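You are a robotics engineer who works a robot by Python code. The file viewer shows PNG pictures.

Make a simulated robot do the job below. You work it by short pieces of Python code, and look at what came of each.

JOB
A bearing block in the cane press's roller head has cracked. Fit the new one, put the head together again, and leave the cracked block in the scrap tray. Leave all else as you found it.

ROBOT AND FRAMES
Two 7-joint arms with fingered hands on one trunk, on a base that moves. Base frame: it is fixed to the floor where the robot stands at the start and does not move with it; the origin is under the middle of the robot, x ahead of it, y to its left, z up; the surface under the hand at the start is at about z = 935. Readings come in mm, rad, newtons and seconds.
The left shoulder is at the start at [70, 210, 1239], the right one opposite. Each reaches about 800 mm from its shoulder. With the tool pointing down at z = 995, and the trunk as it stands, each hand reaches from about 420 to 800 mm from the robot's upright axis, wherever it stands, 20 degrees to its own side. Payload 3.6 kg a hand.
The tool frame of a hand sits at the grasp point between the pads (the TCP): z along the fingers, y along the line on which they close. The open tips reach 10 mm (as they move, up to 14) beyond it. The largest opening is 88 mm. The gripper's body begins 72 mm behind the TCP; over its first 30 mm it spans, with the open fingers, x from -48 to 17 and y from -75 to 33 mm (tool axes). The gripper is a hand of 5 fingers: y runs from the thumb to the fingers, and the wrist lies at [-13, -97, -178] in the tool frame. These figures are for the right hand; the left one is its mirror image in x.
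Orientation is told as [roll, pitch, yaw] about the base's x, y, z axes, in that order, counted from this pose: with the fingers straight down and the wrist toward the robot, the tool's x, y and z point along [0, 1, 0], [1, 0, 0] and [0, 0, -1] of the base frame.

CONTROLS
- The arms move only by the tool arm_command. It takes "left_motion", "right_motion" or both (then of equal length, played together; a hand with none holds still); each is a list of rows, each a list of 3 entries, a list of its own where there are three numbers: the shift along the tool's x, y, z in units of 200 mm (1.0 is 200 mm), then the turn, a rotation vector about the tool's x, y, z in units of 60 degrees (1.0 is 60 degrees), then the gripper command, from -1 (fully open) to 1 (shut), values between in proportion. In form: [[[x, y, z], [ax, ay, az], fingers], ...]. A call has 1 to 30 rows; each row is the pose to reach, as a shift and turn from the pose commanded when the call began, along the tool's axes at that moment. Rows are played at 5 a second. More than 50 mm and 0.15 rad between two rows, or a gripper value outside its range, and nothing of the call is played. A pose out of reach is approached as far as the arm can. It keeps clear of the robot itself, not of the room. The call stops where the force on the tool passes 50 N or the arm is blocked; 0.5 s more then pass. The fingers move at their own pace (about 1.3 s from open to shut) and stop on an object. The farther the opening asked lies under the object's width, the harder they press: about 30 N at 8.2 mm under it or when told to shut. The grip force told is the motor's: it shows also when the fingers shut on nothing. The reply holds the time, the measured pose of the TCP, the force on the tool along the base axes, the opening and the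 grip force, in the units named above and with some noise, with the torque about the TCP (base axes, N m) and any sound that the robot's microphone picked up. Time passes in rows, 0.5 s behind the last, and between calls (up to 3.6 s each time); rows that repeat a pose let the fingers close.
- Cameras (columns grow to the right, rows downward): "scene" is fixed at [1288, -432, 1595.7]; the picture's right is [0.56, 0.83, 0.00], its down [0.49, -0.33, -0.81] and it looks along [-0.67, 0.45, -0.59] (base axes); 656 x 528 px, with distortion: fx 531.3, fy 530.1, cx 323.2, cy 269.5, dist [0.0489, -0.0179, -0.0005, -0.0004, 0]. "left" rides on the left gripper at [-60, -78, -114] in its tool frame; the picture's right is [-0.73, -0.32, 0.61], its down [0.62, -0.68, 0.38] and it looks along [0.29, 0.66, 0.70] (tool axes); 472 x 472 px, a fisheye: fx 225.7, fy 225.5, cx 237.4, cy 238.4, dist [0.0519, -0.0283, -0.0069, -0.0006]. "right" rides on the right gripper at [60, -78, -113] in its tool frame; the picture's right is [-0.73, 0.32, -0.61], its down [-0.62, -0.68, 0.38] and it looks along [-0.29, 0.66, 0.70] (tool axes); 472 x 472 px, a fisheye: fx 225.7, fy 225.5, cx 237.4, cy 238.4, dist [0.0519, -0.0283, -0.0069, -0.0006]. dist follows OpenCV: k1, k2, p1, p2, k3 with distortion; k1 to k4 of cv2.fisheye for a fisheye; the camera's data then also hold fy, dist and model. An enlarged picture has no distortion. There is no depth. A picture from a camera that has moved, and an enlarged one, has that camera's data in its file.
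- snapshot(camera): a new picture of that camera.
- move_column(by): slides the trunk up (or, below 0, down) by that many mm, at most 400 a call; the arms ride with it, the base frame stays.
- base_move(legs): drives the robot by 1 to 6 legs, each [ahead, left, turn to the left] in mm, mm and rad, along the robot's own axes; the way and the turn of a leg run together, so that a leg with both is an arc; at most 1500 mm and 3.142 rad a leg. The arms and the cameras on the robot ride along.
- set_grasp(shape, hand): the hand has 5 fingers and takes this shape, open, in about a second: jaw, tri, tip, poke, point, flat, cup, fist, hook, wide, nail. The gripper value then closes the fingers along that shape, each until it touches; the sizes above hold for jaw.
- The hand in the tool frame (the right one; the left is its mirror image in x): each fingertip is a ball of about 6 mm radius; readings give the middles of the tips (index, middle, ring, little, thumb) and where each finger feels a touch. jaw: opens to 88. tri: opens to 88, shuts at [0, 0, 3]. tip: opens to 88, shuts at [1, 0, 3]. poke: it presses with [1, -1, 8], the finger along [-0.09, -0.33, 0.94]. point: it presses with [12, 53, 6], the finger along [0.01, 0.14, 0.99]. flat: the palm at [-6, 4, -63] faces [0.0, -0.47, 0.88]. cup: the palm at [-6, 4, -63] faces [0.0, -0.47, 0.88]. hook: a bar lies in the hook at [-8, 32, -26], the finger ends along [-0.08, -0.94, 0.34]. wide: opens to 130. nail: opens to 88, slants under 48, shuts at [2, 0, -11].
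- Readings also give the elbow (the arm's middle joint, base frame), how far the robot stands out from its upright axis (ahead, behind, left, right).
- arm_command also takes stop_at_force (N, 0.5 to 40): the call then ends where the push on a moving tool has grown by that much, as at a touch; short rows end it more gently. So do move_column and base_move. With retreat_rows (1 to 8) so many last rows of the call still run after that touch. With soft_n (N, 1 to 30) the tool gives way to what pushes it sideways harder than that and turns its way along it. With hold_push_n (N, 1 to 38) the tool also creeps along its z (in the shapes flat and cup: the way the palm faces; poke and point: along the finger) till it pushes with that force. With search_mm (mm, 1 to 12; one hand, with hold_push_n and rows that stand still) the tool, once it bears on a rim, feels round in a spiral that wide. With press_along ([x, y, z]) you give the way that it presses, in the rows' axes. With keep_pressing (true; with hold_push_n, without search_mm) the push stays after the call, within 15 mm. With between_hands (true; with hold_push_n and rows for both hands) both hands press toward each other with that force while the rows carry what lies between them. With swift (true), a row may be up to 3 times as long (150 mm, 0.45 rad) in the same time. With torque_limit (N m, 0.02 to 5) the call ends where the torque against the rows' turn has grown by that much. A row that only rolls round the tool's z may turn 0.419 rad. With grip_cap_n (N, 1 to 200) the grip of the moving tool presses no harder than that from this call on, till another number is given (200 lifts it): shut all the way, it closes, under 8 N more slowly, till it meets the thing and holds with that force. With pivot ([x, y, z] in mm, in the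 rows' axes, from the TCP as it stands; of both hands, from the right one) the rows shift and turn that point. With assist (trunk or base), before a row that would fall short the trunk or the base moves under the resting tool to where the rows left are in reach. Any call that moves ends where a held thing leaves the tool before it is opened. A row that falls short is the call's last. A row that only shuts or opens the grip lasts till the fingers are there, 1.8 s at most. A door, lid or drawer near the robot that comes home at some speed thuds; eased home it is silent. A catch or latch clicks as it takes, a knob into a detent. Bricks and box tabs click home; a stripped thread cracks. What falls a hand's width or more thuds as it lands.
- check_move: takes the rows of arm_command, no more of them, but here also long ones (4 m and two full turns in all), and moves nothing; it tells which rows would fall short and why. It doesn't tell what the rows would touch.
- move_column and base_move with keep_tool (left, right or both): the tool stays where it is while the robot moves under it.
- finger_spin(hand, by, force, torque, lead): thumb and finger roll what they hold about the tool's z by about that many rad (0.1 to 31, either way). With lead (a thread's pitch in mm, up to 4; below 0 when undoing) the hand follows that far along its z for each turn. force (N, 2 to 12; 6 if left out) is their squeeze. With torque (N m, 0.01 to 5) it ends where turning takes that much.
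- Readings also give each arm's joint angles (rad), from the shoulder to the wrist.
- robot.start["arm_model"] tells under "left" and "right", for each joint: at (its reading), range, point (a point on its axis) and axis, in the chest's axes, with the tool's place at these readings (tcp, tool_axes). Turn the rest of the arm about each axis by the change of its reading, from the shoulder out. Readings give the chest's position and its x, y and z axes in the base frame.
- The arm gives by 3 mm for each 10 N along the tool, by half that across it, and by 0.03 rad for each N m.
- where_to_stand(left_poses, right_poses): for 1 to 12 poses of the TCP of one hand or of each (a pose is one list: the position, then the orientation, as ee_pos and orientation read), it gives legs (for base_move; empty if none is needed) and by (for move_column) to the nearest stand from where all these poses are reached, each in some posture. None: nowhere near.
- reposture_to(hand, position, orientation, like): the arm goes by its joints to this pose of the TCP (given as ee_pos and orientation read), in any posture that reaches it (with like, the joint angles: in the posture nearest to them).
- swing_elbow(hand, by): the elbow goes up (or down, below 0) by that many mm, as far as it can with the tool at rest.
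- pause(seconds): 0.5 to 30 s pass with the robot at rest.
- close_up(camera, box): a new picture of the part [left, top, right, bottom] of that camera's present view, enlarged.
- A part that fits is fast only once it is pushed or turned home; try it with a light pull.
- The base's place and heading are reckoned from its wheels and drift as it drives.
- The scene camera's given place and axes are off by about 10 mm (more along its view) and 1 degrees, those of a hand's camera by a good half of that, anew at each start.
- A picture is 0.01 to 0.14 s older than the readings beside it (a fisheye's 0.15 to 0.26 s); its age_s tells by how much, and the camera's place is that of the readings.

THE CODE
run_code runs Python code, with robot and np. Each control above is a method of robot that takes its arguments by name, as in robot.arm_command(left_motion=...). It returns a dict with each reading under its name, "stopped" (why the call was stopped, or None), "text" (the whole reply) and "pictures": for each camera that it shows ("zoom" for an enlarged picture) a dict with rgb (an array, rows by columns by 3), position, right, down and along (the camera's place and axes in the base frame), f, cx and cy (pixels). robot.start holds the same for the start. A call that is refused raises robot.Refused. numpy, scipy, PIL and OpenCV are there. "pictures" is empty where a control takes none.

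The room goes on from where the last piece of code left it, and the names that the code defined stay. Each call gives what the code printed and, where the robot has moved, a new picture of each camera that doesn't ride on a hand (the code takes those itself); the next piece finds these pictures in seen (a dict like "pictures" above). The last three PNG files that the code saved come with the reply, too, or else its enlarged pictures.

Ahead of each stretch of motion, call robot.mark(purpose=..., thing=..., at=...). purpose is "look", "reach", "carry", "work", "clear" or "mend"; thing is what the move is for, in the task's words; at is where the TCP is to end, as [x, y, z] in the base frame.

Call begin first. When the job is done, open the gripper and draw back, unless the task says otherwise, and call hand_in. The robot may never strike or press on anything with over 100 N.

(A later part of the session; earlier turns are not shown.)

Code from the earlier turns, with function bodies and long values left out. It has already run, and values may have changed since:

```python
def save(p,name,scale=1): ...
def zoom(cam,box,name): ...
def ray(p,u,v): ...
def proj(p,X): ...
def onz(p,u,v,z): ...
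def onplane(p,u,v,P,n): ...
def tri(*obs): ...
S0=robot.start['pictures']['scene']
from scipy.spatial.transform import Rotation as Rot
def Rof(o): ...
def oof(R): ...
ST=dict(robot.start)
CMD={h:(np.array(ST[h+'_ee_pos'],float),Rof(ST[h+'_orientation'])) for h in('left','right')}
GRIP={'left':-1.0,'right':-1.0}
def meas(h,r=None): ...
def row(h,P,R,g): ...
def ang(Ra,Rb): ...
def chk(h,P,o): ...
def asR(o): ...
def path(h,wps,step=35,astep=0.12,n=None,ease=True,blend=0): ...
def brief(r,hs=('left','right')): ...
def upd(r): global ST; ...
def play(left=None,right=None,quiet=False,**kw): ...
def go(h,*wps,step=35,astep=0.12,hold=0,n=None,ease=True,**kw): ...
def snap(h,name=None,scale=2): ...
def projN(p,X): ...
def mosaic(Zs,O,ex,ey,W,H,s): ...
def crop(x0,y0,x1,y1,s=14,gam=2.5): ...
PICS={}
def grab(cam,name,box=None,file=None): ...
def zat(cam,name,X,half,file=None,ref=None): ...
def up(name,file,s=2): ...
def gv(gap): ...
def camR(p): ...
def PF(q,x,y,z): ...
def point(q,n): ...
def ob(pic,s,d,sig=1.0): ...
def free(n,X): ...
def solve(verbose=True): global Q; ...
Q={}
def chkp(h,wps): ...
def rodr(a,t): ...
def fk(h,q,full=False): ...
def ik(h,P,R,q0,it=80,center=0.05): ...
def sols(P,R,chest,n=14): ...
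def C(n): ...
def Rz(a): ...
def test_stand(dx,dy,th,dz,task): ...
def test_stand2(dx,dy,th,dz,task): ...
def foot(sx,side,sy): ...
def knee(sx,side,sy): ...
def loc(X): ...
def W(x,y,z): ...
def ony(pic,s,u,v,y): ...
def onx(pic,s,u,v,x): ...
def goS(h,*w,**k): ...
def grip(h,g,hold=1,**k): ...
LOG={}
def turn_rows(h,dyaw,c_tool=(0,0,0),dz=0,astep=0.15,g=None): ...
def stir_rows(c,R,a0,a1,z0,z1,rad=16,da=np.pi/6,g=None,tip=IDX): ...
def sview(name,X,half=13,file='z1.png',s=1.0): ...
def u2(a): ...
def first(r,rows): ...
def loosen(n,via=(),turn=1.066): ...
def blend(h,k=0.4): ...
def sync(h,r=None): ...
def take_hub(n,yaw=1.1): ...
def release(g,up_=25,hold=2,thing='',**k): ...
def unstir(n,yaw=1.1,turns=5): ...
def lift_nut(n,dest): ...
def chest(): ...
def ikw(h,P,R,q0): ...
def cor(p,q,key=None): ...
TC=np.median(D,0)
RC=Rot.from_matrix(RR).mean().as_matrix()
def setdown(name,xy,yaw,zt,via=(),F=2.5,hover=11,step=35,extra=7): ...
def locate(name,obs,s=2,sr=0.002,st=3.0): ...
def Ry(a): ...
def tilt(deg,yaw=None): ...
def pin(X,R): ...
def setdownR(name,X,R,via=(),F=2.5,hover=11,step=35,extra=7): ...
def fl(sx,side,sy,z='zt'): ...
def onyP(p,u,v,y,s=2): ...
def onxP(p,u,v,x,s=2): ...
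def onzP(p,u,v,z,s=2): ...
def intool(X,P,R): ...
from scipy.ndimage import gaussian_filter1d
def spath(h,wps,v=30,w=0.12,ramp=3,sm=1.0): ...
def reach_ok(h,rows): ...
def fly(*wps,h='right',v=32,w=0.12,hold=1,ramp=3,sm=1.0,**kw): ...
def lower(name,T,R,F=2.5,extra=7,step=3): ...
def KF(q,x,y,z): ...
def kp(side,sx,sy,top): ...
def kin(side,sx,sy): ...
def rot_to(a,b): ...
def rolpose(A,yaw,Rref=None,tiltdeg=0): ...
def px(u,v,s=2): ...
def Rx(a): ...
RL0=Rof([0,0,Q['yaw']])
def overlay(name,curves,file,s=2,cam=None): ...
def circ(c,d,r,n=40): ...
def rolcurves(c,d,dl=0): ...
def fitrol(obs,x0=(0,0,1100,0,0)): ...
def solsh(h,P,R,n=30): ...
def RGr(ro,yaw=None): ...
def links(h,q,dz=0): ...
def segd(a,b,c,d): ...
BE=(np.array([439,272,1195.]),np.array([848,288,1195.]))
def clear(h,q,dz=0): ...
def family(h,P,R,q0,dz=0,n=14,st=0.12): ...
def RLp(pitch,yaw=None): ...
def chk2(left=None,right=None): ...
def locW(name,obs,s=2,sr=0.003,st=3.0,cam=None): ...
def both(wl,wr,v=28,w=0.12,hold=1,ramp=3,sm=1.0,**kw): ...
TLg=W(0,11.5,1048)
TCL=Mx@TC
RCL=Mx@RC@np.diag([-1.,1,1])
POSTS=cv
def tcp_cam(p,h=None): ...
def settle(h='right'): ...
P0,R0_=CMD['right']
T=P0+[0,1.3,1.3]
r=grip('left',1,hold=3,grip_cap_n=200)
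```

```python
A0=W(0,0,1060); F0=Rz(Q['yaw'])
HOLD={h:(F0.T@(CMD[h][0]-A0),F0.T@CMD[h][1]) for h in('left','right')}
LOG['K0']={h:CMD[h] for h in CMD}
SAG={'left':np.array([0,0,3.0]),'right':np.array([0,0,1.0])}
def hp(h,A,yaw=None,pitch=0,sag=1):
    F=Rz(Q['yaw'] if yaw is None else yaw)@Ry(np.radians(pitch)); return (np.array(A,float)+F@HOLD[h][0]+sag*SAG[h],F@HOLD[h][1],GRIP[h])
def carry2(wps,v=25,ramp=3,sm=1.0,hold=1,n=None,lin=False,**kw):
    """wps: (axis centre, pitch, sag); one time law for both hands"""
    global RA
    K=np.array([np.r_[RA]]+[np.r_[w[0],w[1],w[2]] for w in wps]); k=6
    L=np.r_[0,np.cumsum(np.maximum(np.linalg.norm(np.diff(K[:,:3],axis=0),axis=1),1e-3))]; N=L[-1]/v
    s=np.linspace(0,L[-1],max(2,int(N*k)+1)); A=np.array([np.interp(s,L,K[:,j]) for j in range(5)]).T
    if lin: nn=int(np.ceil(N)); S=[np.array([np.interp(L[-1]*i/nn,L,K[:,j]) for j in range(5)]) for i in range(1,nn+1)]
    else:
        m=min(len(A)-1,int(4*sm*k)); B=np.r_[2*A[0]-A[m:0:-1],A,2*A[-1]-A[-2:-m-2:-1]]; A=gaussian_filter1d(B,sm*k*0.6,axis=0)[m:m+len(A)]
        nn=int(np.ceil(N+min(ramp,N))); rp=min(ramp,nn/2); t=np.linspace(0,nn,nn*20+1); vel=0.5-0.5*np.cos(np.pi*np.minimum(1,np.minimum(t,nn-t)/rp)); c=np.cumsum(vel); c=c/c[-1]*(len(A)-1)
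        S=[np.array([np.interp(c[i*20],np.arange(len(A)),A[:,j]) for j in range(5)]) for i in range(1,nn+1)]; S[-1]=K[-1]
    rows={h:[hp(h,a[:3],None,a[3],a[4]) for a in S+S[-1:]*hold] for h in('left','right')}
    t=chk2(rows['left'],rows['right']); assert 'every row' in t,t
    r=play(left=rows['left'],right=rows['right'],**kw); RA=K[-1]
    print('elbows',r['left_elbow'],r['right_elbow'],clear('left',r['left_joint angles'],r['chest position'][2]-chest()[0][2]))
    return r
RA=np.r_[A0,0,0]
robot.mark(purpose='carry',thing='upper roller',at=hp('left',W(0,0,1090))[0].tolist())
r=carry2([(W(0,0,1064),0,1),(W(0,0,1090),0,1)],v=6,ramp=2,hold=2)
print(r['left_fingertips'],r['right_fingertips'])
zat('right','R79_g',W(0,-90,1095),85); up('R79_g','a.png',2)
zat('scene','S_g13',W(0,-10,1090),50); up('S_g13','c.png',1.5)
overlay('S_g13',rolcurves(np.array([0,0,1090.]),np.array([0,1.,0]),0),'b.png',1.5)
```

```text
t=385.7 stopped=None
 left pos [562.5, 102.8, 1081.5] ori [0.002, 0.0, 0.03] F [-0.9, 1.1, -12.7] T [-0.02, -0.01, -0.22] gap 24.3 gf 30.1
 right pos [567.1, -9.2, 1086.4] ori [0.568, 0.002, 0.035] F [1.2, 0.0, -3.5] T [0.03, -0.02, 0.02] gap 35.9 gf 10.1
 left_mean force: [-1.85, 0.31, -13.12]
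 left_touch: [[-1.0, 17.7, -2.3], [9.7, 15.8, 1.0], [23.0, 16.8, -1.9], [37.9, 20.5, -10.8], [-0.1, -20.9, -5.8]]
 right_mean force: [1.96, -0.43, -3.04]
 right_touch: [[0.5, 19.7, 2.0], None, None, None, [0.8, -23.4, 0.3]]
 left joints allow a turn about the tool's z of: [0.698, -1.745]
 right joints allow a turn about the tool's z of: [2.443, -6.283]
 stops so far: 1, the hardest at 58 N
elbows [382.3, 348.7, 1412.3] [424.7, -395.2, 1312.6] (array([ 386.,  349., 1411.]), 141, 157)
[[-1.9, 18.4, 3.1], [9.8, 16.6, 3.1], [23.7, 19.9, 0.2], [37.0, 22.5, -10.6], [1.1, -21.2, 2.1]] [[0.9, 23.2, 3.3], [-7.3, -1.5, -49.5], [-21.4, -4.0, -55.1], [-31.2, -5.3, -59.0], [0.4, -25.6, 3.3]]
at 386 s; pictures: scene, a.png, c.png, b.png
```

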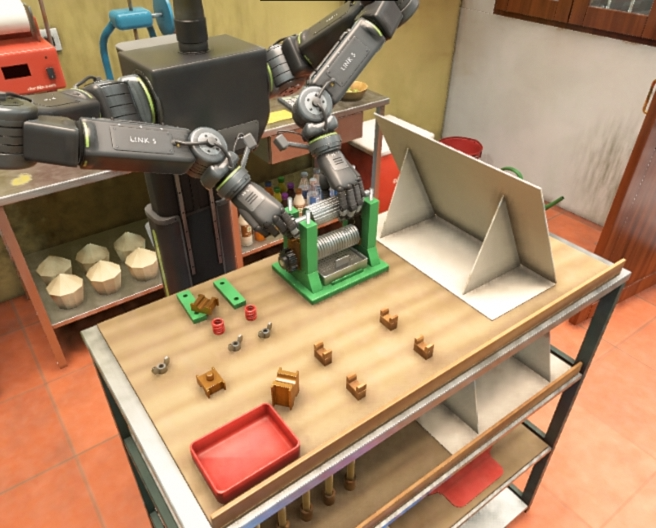

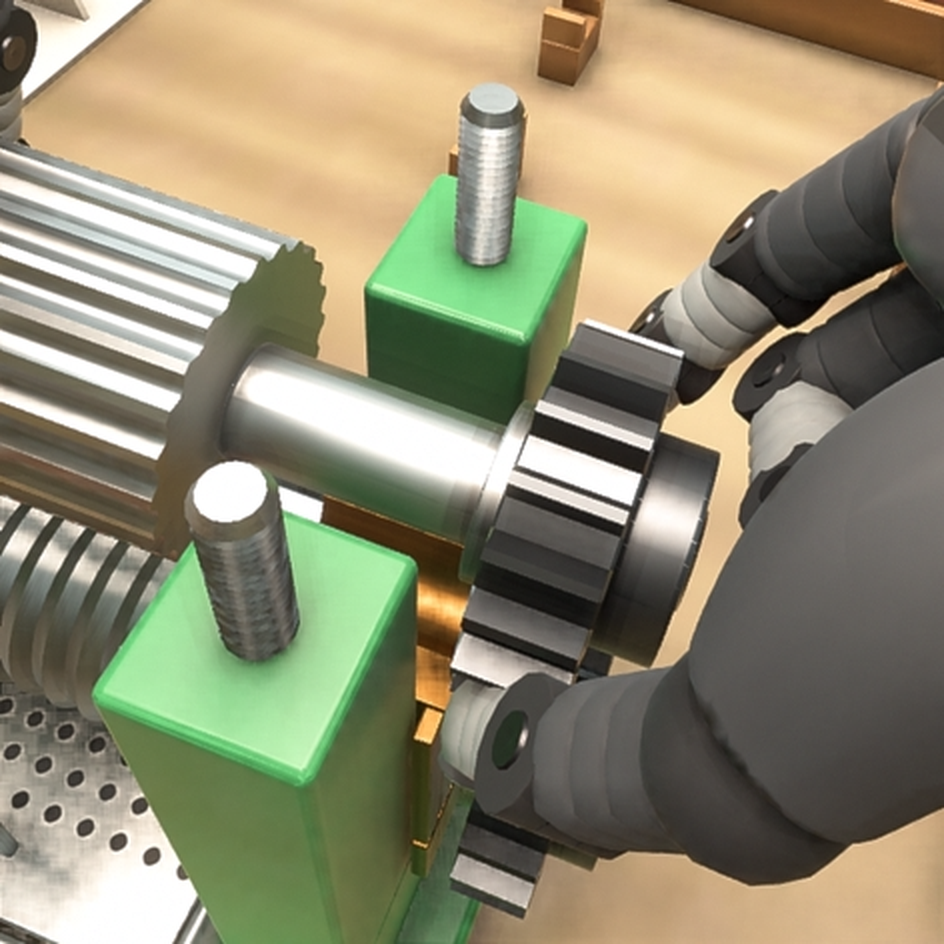

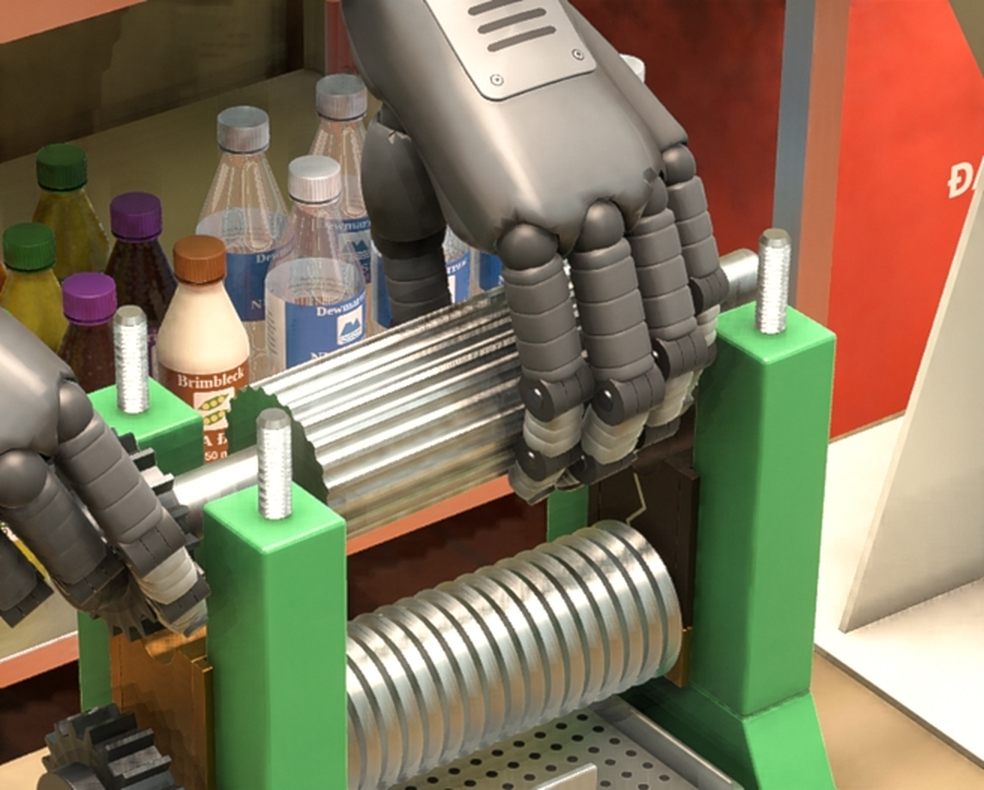

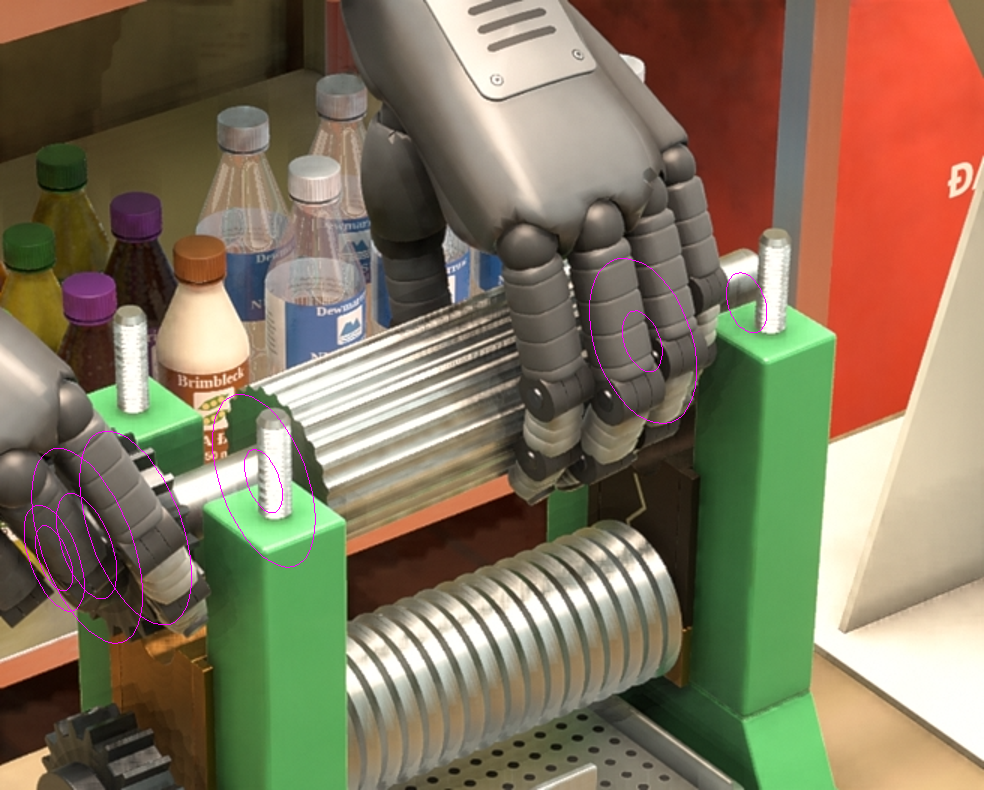

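```python
SAG={'left':np.array([0,-1.0,-0.5]),'right':np.array([0,0,1.0])}
robot.mark(purpose='carry',thing='upper roller',at=hp('left',KF(Q,0,0,1060),None,6)[0].tolist())
r=carry2([(W(0,0,1156),0,1),(W(85,-5,1160),2,1),(KF(Q,-12,3,1125),6,1),(KF(Q,0,0,1060),6,1)],v=20,ramp=4,hold=1)
print(r['left_fingertips'],r['right_fingertips'],r['left_joint angles'],r['right_joint angles'])
grab('right','R80_f'); up('R80_f','a.png',2)
zat('scene','S_g14',KF(Q,-60,20,1080),110); up('S_g14','c.png',1.5)
```

```text
t=390.4 stopped=None
 left pos [765.0, 17.3, 1045.7] ori [-0.002, 0.106, 0.034] F [-0.9, -2.1, -12.4] T [-0.01, 0.02, -0.21] gap 23.5 gf 30.2
 right pos [771.9, -94.3, 1057.6] ori [0.569, 0.103, 0.038] F [2.4, 3.8, -3.1] T [0.04, -0.02, 0.06] gap 35.8 gf 10.4
 left_touch: [[-2.0, 18.1, -3.2], [9.7, 14.8, 0.9], [23.7, 17.0, -3.8], [37.7, 20.2, -10.6], [0.7, -19.8, -7.4]]
 right_touch: [[0.4, 21.3, 2.5], None, None, None, [1.0, -21.8, -1.1]]
 left joints allow a turn about the tool's z of: [1.047, -0.698]
 right joints allow a turn about the tool's z of: [1.396, -1.396]
 stops so far: 1, the hardest at 58 N
elbows [466.0, 218.8, 1289.8] [454.2, -366.5, 1281.1] (array([ 469.,  218., 1290.]), 104, 133)
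[[-0.7, 16.2, 3.5], [9.8, 16.6, 3.1], [23.7, 19.9, 0.2], [36.5, 23.9, -9.7], [1.2, -20.1, 1.0]] [[-0.4, 23.1, 2.7], [-7.3, -1.5, -49.5], [-21.4, -4.0, -55.1], [-31.2, -5.3, -59.0], [-1.0, -24.7, 3.0]] [1.775, -0.016, -1.984, 0.993, 1.501, -1.023, 1.042] [1.784, 0.773, -1.995, 1.452, 1.756, -0.565, 0.902]
at 390 s; pictures: scene, a.png, c.png
```

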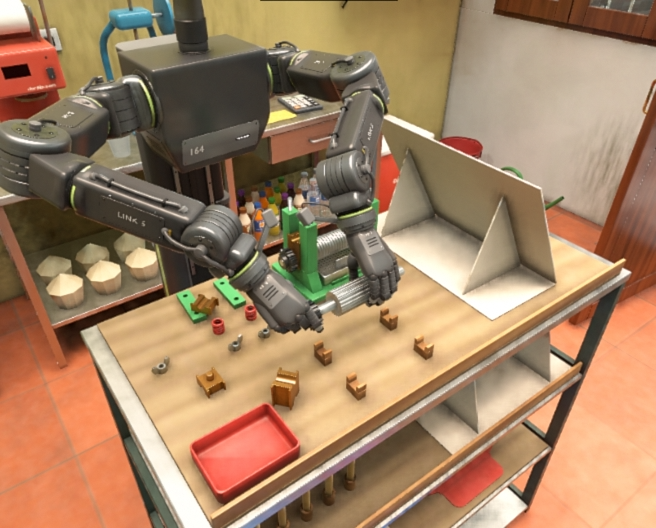

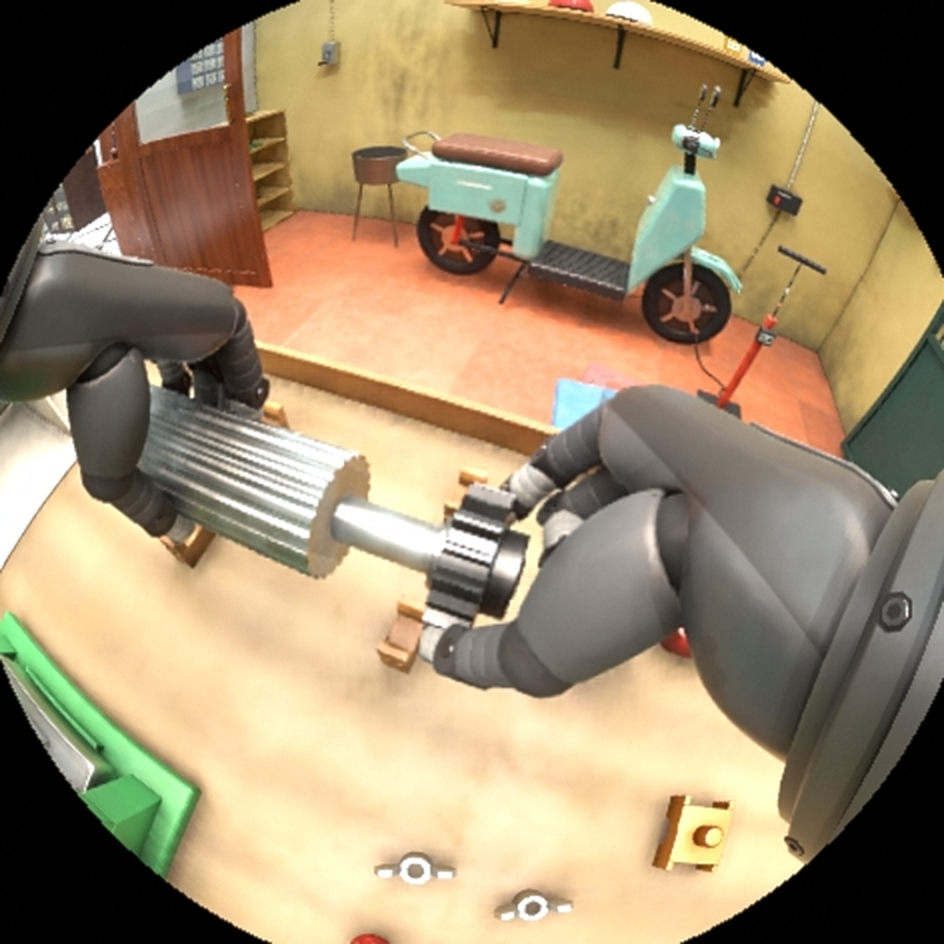

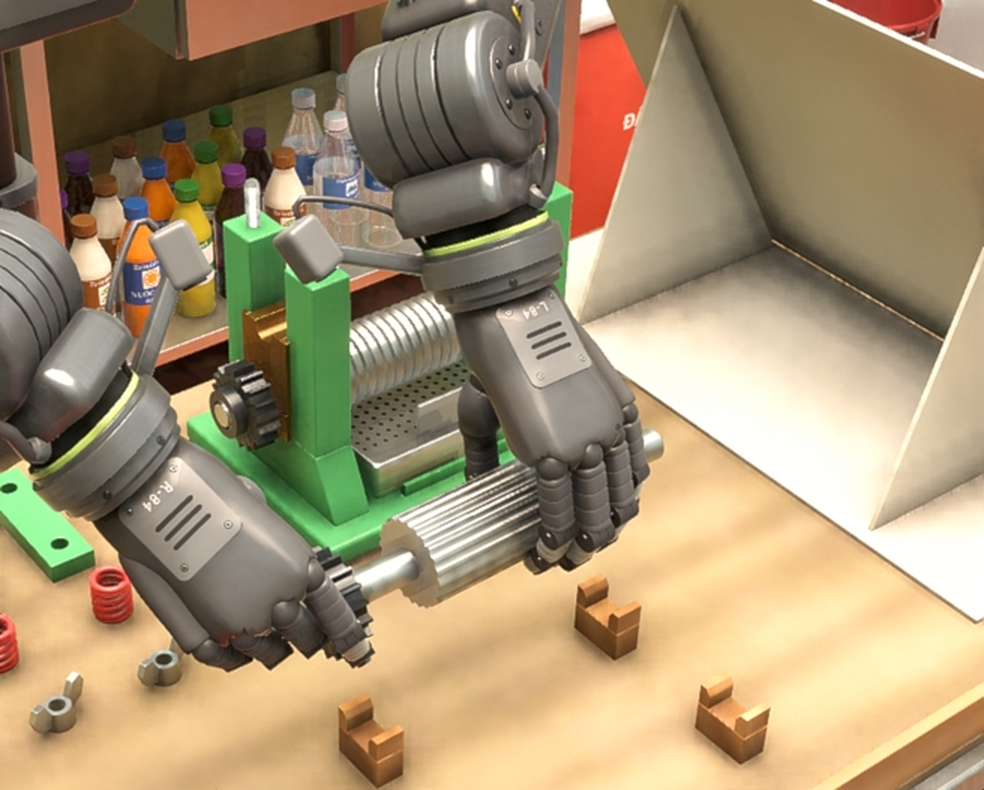

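```python
q=np.array(ST['left_joint angles']); ch,CA=chest()
for z in (1040,1015,990,970):
    P,R,_=hp('left',KF(Q,0,0,z),None,6); q,e,mg,_=ik('left',CA.T@(P-ch),CA.T@R,q,center=0); print(z,q.round(2),round(e,1),clear('left',q))
for q2 in family('left',P,R,q)[::2]: print(q2.round(2),clear('left',q2))
def cradlecurves():
    o=[]
    for sd in(-1,1):
        for sx in(-1,1):
            o.append([KF(Q,sx*Q['kl'],sd*Q['kh']+sy*Q['kw'],z) for sy,z in((-1,Q['ztab']),(-1,Q['kt']),(1,Q['kt']),(1,Q['ztab']),(-1,Q['ztab']))])
    return o
def rolW(cw,dw,dl=0): return [circ(cw+s*dw,dw,r) for s,r in((93,8),(58.5,8),(58.5,21.7),(-58.5,8),(-58.5,21.7),(-95.5-dl,24),(-109-dl,24),(-109-dl,14),(-118-dl,14),(-118-dl,8))]
dK=Rz(Q['yaw'])[:,1]
zat('scene','S_g15',KF(Q,0,0,1020),55); overlay('S_g15',rolW(KF(Q,0,0,1060),dK)+cradlecurves(),'a.png',1.5)
zat('right','R80_g',KF(Q,0,-70,1020),90); overlay('R80_g',rolW(KF(Q,0,0,1060),dK)+cradlecurves(),'b.png',2,cam=cor(PICS['R80_g'],Q))
print(robot.pause(seconds=0.5)['text'][:700])
```

```text
1040 [ 1.74 -0.03 -2.    0.96  1.48 -0.99  1.05] 0.0 (array([ 470.,  215., 1277.]), 96, 118)
1015 [ 1.69 -0.04 -2.02  0.95  1.46 -0.96  1.06] 0.0 (array([ 472.,  212., 1263.]), 88, 100)
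990 [ 1.65 -0.05 -2.05  0.92  1.43 -0.92  1.08] 0.0 (array([ 472.,  208., 1249.]), 82, 84)
970 [ 1.61 -0.07 -2.06  0.89  1.41 -0.89  1.08] 0.0 (array([ 472.,  204., 1237.]), 78, 74)
[ 1.74 -0.17 -2.42  0.89  1.79 -0.71  1.08] (array([ 468.,  178., 1269.]), 113, 74)
[ 1.63 -0.08 -2.12  0.89  1.47 -0.86  1.09] (array([ 472.,  200., 1243.]), 84, 74)
[ 1.5  -0.03 -1.81  0.89  1.18 -1.01  1.04] (array([ 471.,  214., 1210.]), 60, 63)
[ 1.35 -0.01 -1.49  0.89  0.91 -1.15  0.95] (array([ 465.,  217., 1174.]), 57, 38)
[ 1.2  -0.05 -1.17  0.89  0.63 -1.26  0.83] (array([ 456.,  207., 1140.]), 79, 19)
[ 1.08 -0.13 -0.85  0.89  0.34 -1.33  0.69] (array([ 443.,  186., 1113.]), 109, 30)
[ 0.98 -0.24 -0.54  0.89  0.06 -1.36  0.53] (array([ 429.,  157., 1095.]), 139, 50)
t: 390.9
left_ee_pos: [765.2, 17.1, 1045.6]
left_orientation: [0.0, 0.106, 0.034]
left_force: [-1.1, -3.0, -12.5]
left_mean force: [-1.58, -2.95, -13.17]
left_ft_torque: [-0.02, 0.02, -0.22]
left_finger_gap: 23.5
left_gripper_force: 29.6
left_shape: jaw
left_fingertips: [[-0.7, 16.2, 3.5], [9.8, 16.6, 3.1], [23.7, 19.9, 0.2], [36.5, 23.9, -9.7], [1.2, -20.1, 1.0]]
left_touch: [[-1.2, 18.1, -2.8], [10.0, 13.7, 1.1], [24.4, 17.9, -3.2], [37.0, 19.3, -10.7], [0.8, -20.4, -7.0]]
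left_joint angles: [1.773, -0.017, -1.983, 0.99, 1.499, -1.023, 1.04]
left_elbow: [465.2, 221.7, 1291.4]
right_ee_pos: [771.9, -94.5, 1057.4]
right_orientation: [0.569, 0.103, 0.038]
right_force: [0.9, 2.5, -3.3]
right_m
at 391 s; pictures: scene, a.png, b.png
```

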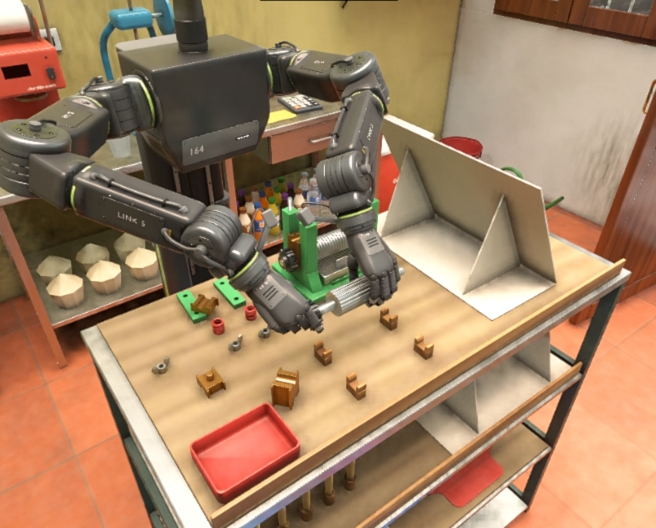

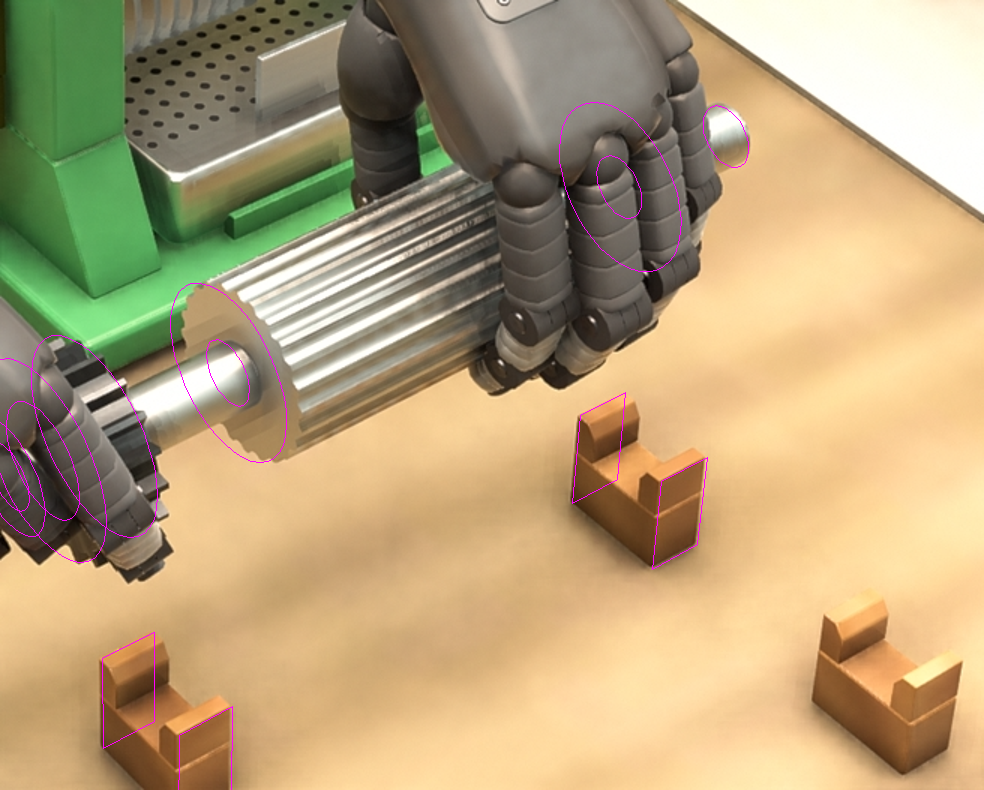

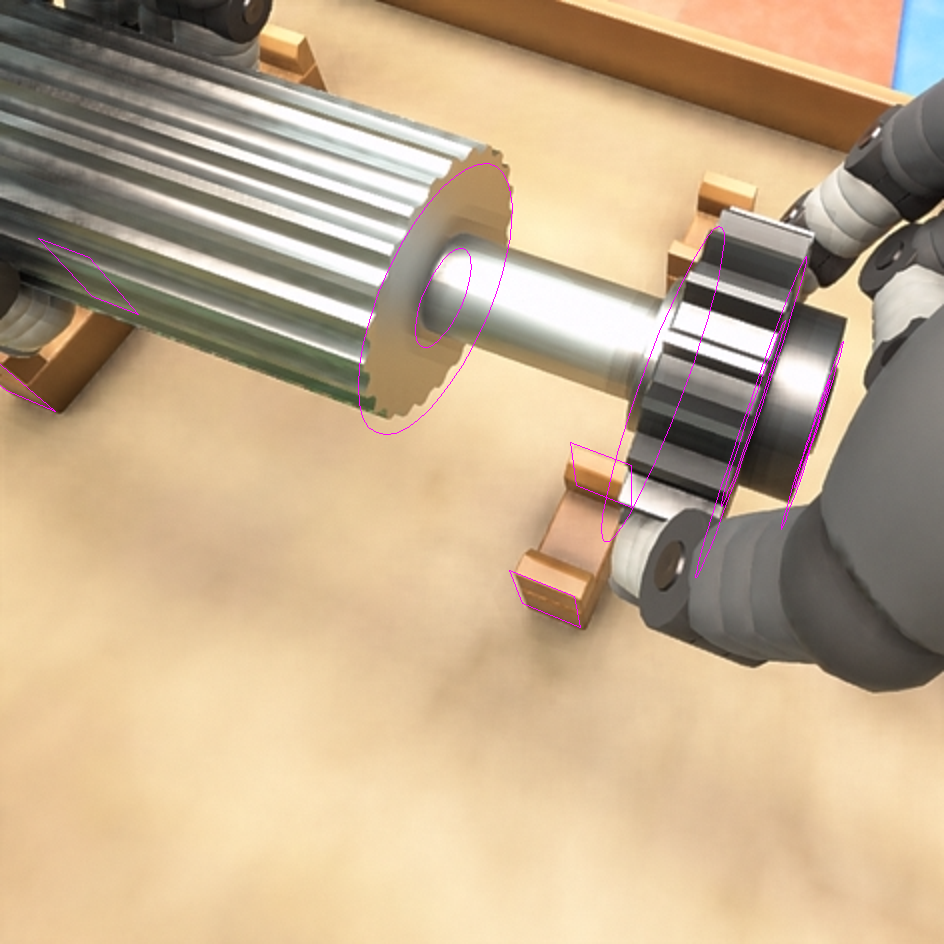

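```python
SAG={'left':np.array([0,-1.2,-0.5]),'right':np.array([-3.0,1.0,0.5])}
robot.mark(purpose='carry',thing='upper roller',at=hp('left',KF(Q,0,0,970),None,6)[0].tolist())
r=carry2([(KF(Q,0,0,990),6,1)],v=14,ramp=2,hold=2)
zat('scene','S_g16',KF(Q,0,0,985),45); overlay('S_g16',rolW(KF(Q,0,0,990),dK)+cradlecurves(),'a.png',1.5)
zat('right','R81_g',KF(Q,0,-75,985),70); overlay('R81_g',rolW(KF(Q,0,0,990),dK)+cradlecurves(),'b.png',2,cam=cor(PICS['R81_g'],Q))
zat('left','L10_g',KF(Q,0,0,985),130); up('L10_g','c.png',2)
```

```text
t=392.8 stopped=None
 left pos [763.8, 16.6, 976.1] ori [0.0, 0.106, 0.034] F [-2.6, 0.9, -12.5] T [-0.06, 0.02, -0.19] gap 22.2 gf 29.8
 right pos [767.9, -93.3, 986.3] ori [0.57, 0.106, 0.032] F [1.5, 0.0, -2.9] T [-0.01, -0.03, -0.11] gap 34.4 gf 9.6
 left_mean force: [-2.56, 0.54, -12.56]
 left_touch: [[-6.1, 17.8, -4.0], [9.5, 13.9, 1.0], [24.4, 18.3, -2.6], [36.8, 21.3, -12.8], [0.9, -19.8, -6.9]]
 right_mean force: [2.4, -0.94, -3.85]
 right_touch: [[-0.6, 20.2, 2.2], None, None, None, [-0.8, -20.6, -1.6]]
 left joints allow a turn about the tool's z of: [1.047, -0.524]
 right joints allow a turn about the tool's z of: [1.571, -1.396]
 stops so far: 1, the hardest at 58 N
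elbows [469.2, 222.9, 1236.7] [464.8, -355.5, 1255.6] (array([ 474.,  217., 1236.]), 69, 83)
at 393 s; pictures: scene, a.png, b.png, c.png
```

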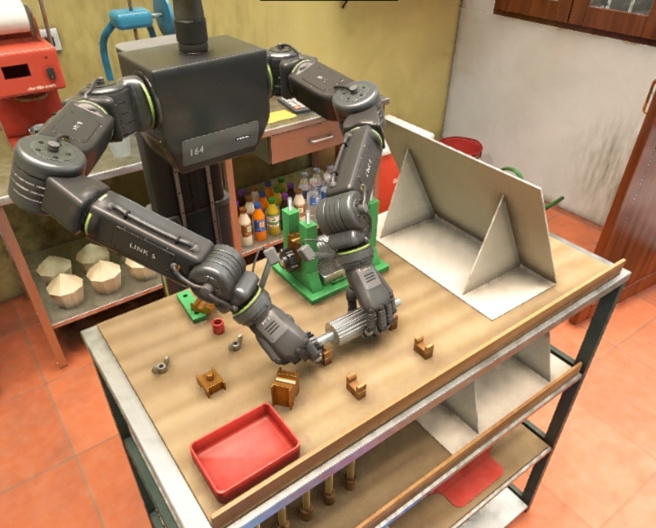

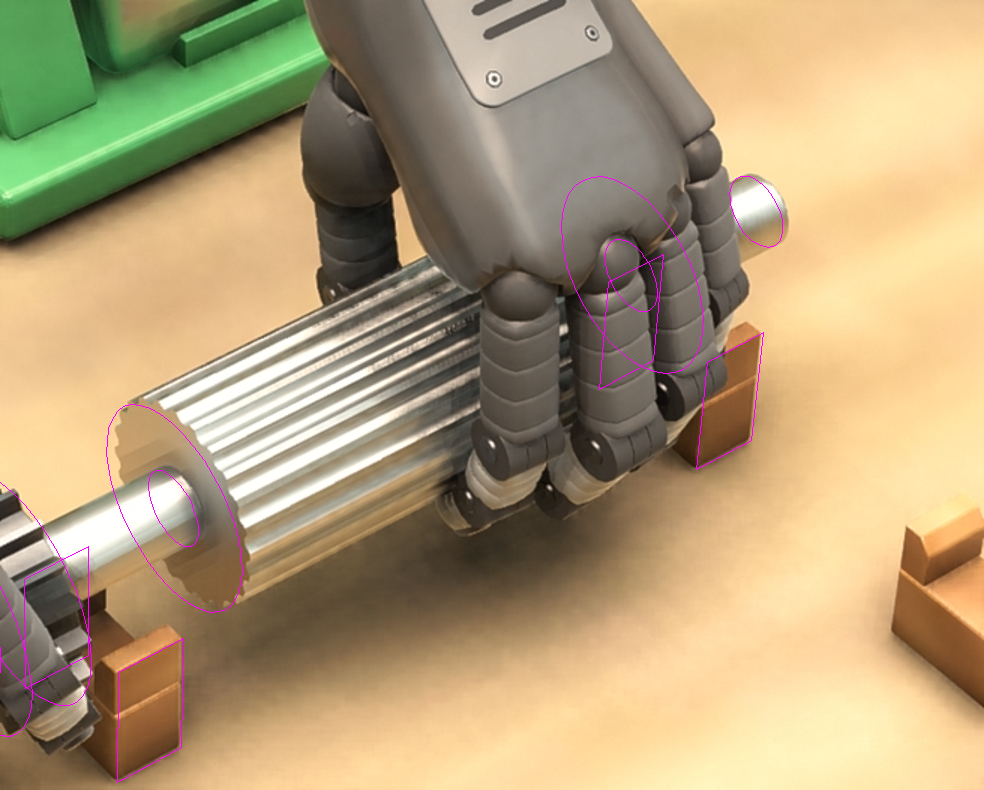

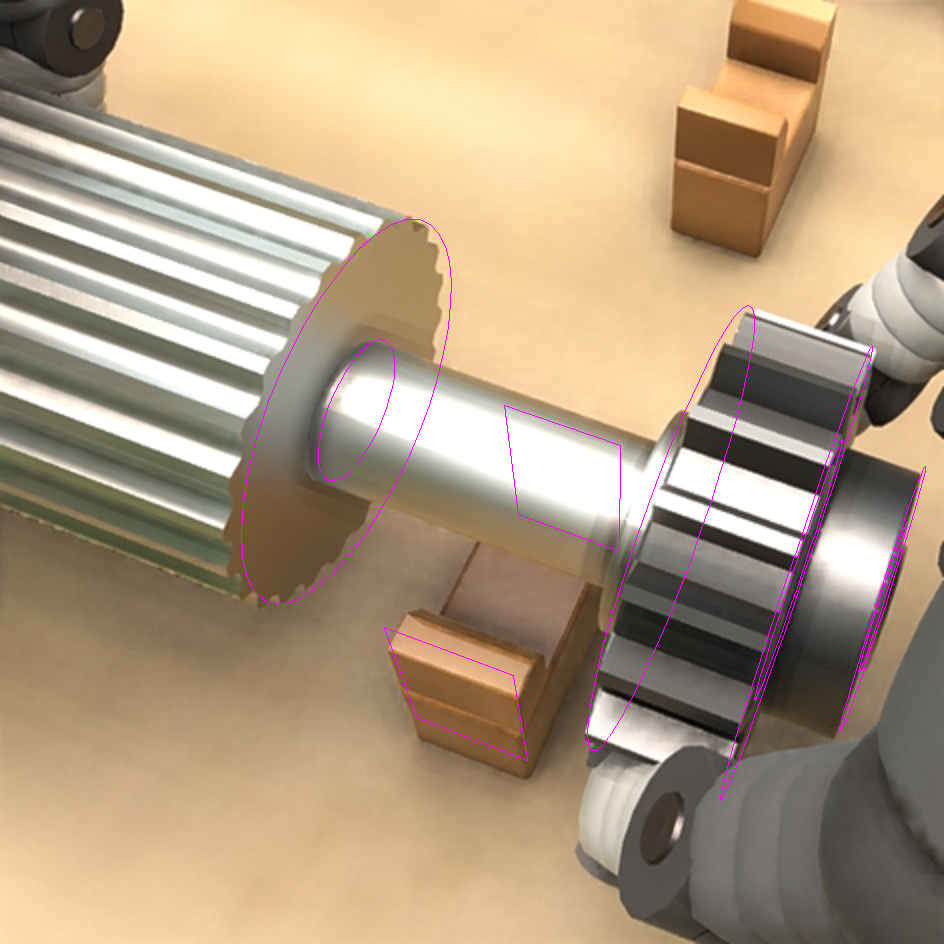

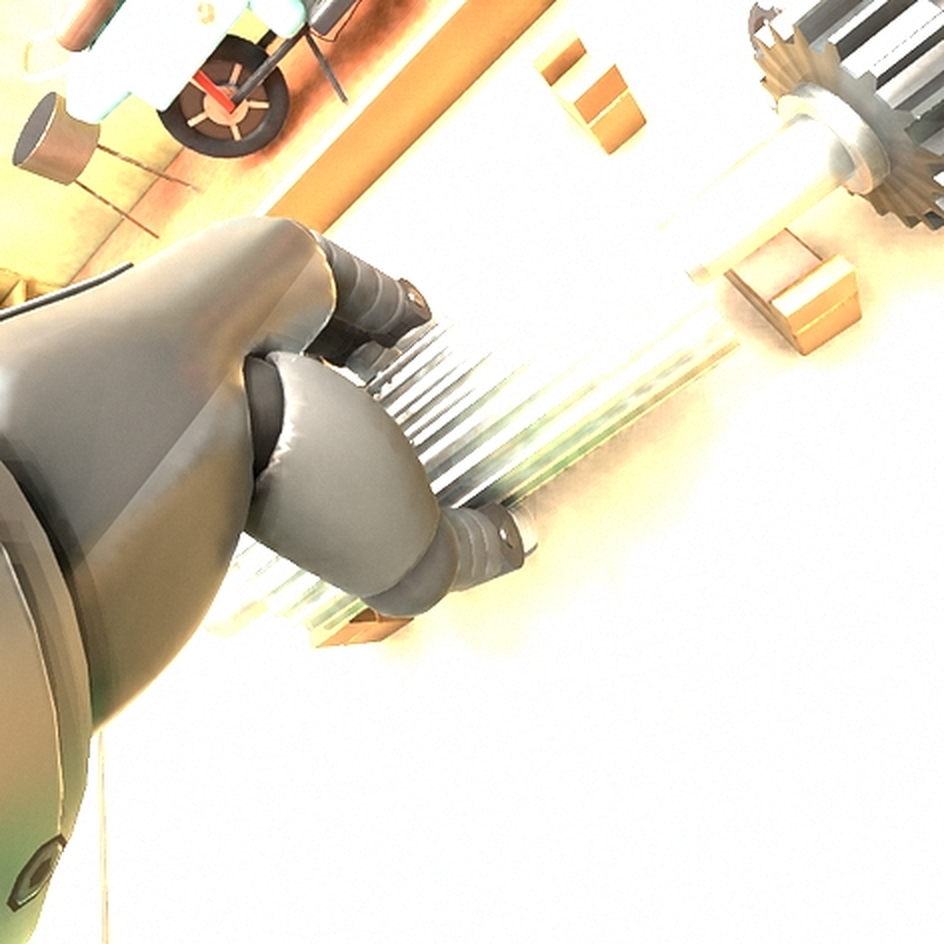

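```python
zat('scene','S_el',np.array([480,240,1210.]),60); overlay('S_el',[list(BE),circ(np.array(ST['left_elbow']),np.array(ST['left_elbow'])-S0['position'],55)],'a.png',1.5)
grab('right','R81_f'); up('R81_f','b.png',2)
```

```text
at 393 s; pictures: a.png, b.png
```

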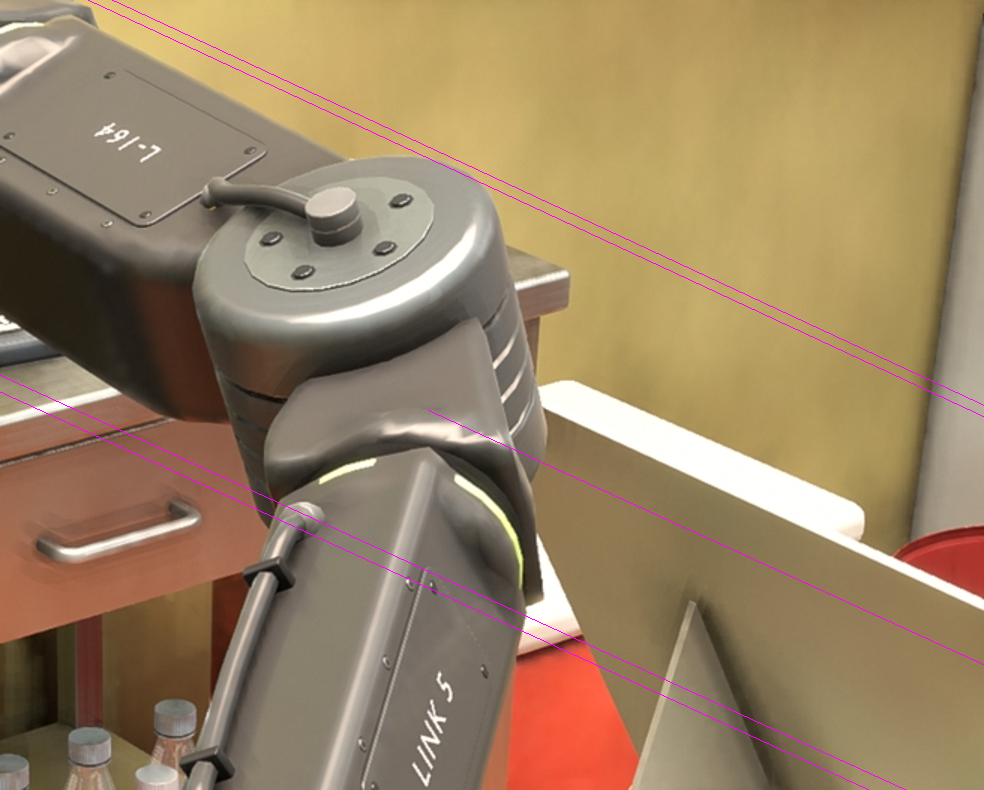

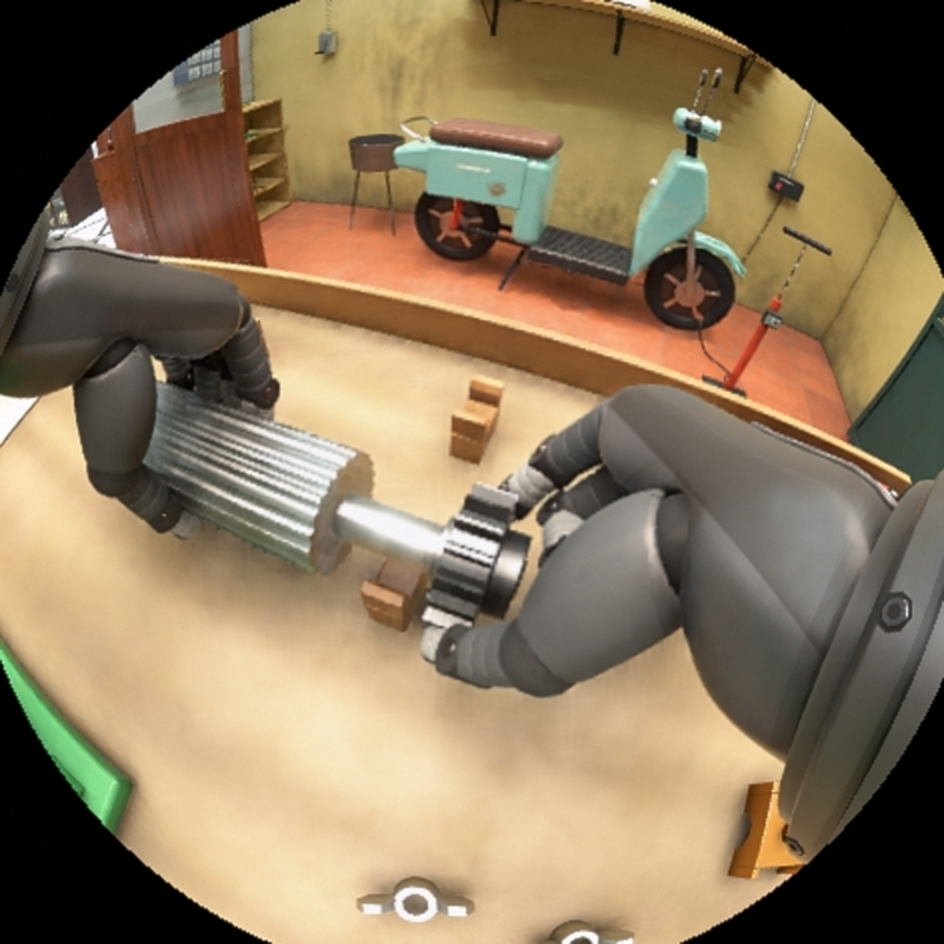

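```python
r=upd(robot.swing_elbow(hand='left',by=35)); print(r['stopped'],r['left_elbow'],r['left_ee_pos'],r['left_joint angles'],r['left_force'],clear('left',r['left_joint angles']))
settle('left'); print(CMD['left'][0],hp('left',KF(Q,0,0,990),None,6)[0])
SAG={'left':np.array([-0.3,-1.4,-0.5]),'right':np.array([-3.6,0.8,0.5])}
r=carry2([(KF(Q,0,0,966),6,1)],v=3,lin=True,hold=0,stop_at_force=4)
r=upd(robot.pause(seconds=0.5)); print(r['left_mean force'],r['right_mean force'])
zat('scene','S_g17',KF(Q,0,0,975),45); overlay('S_g17',rolW(KF(Q,0,0,969.8),dK)+cradlecurves(),'a.png',1.5)
zat('right','R82_g',KF(Q,0,-75,970),70); overlay('R82_g',rolW(KF(Q,0,0,969.8),dK)+cradlecurves(),'b.png',2,cam=cor(PICS['R82_g'],Q))
zat('scene','S_brd2',np.array([600,270,1100.]),130); up('S_brd2','c.png',1.5)
```

```text
None [467.8, 207.0, 1261.1] [763.9, 16.7, 976.3] [1.724, -0.073, -2.164, 0.956, 1.555, -0.869, 1.096] [-3.0, 0.8, -12.0] (array([ 471.,  202., 1261.]), 92, 84)
[765.02  17.15 977.13] [764.9   17.15 977.89]
t=395.9 stopped=stopped in row 7 (right hand): the force on the tool changed by as much as was asked; the commanded pose now lies on the row's line, as far along as the tool got
 left pos [764.9, 17.5, 962.0] ori [-0.002, 0.111, 0.027] F [-3.2, 1.0, -12.0] T [-0.09, -0.02, -0.24] gap 22.4 gf 30.3
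 right pos [770.7, -95.1, 971.4] ori [0.566, 0.105, 0.034] F [2.3, 0.4, -2.4] T [-0.06, -0.03, -0.07] gap 34.3 gf 9.9
 left_touch: [[-6.0, 18.1, -4.3], [10.6, 13.7, -0.3], [24.0, 16.7, -2.6], [36.7, 20.0, -11.6], [0.0, -19.3, -7.0]]
 right_touch: [[-0.1, 20.7, 3.1], None, None, [-42.7, 11.9, -51.3], [0.1, -21.8, -0.6]]
 left joints allow a turn about the tool's z of: [1.047, -0.524]
 right joints allow a turn about the tool's z of: [1.571, -1.396]
 stops so far: 1, the hardest at 58 N
 stopped in row 7 (right hand): the force on the tool changed by as much as was asked; the commanded pose now lies on the row's line, as far along as the tool got
elbows [472.1, 214.6, 1235.1] [463.7, -355.3, 1240.8] (array([ 474.,  213., 1233.]), 69, 77)
[-2.93, 1.12, -12.57] [2.67, -0.7, -2.77]
at 396 s; pictures: scene, a.png, b.png, c.png
```

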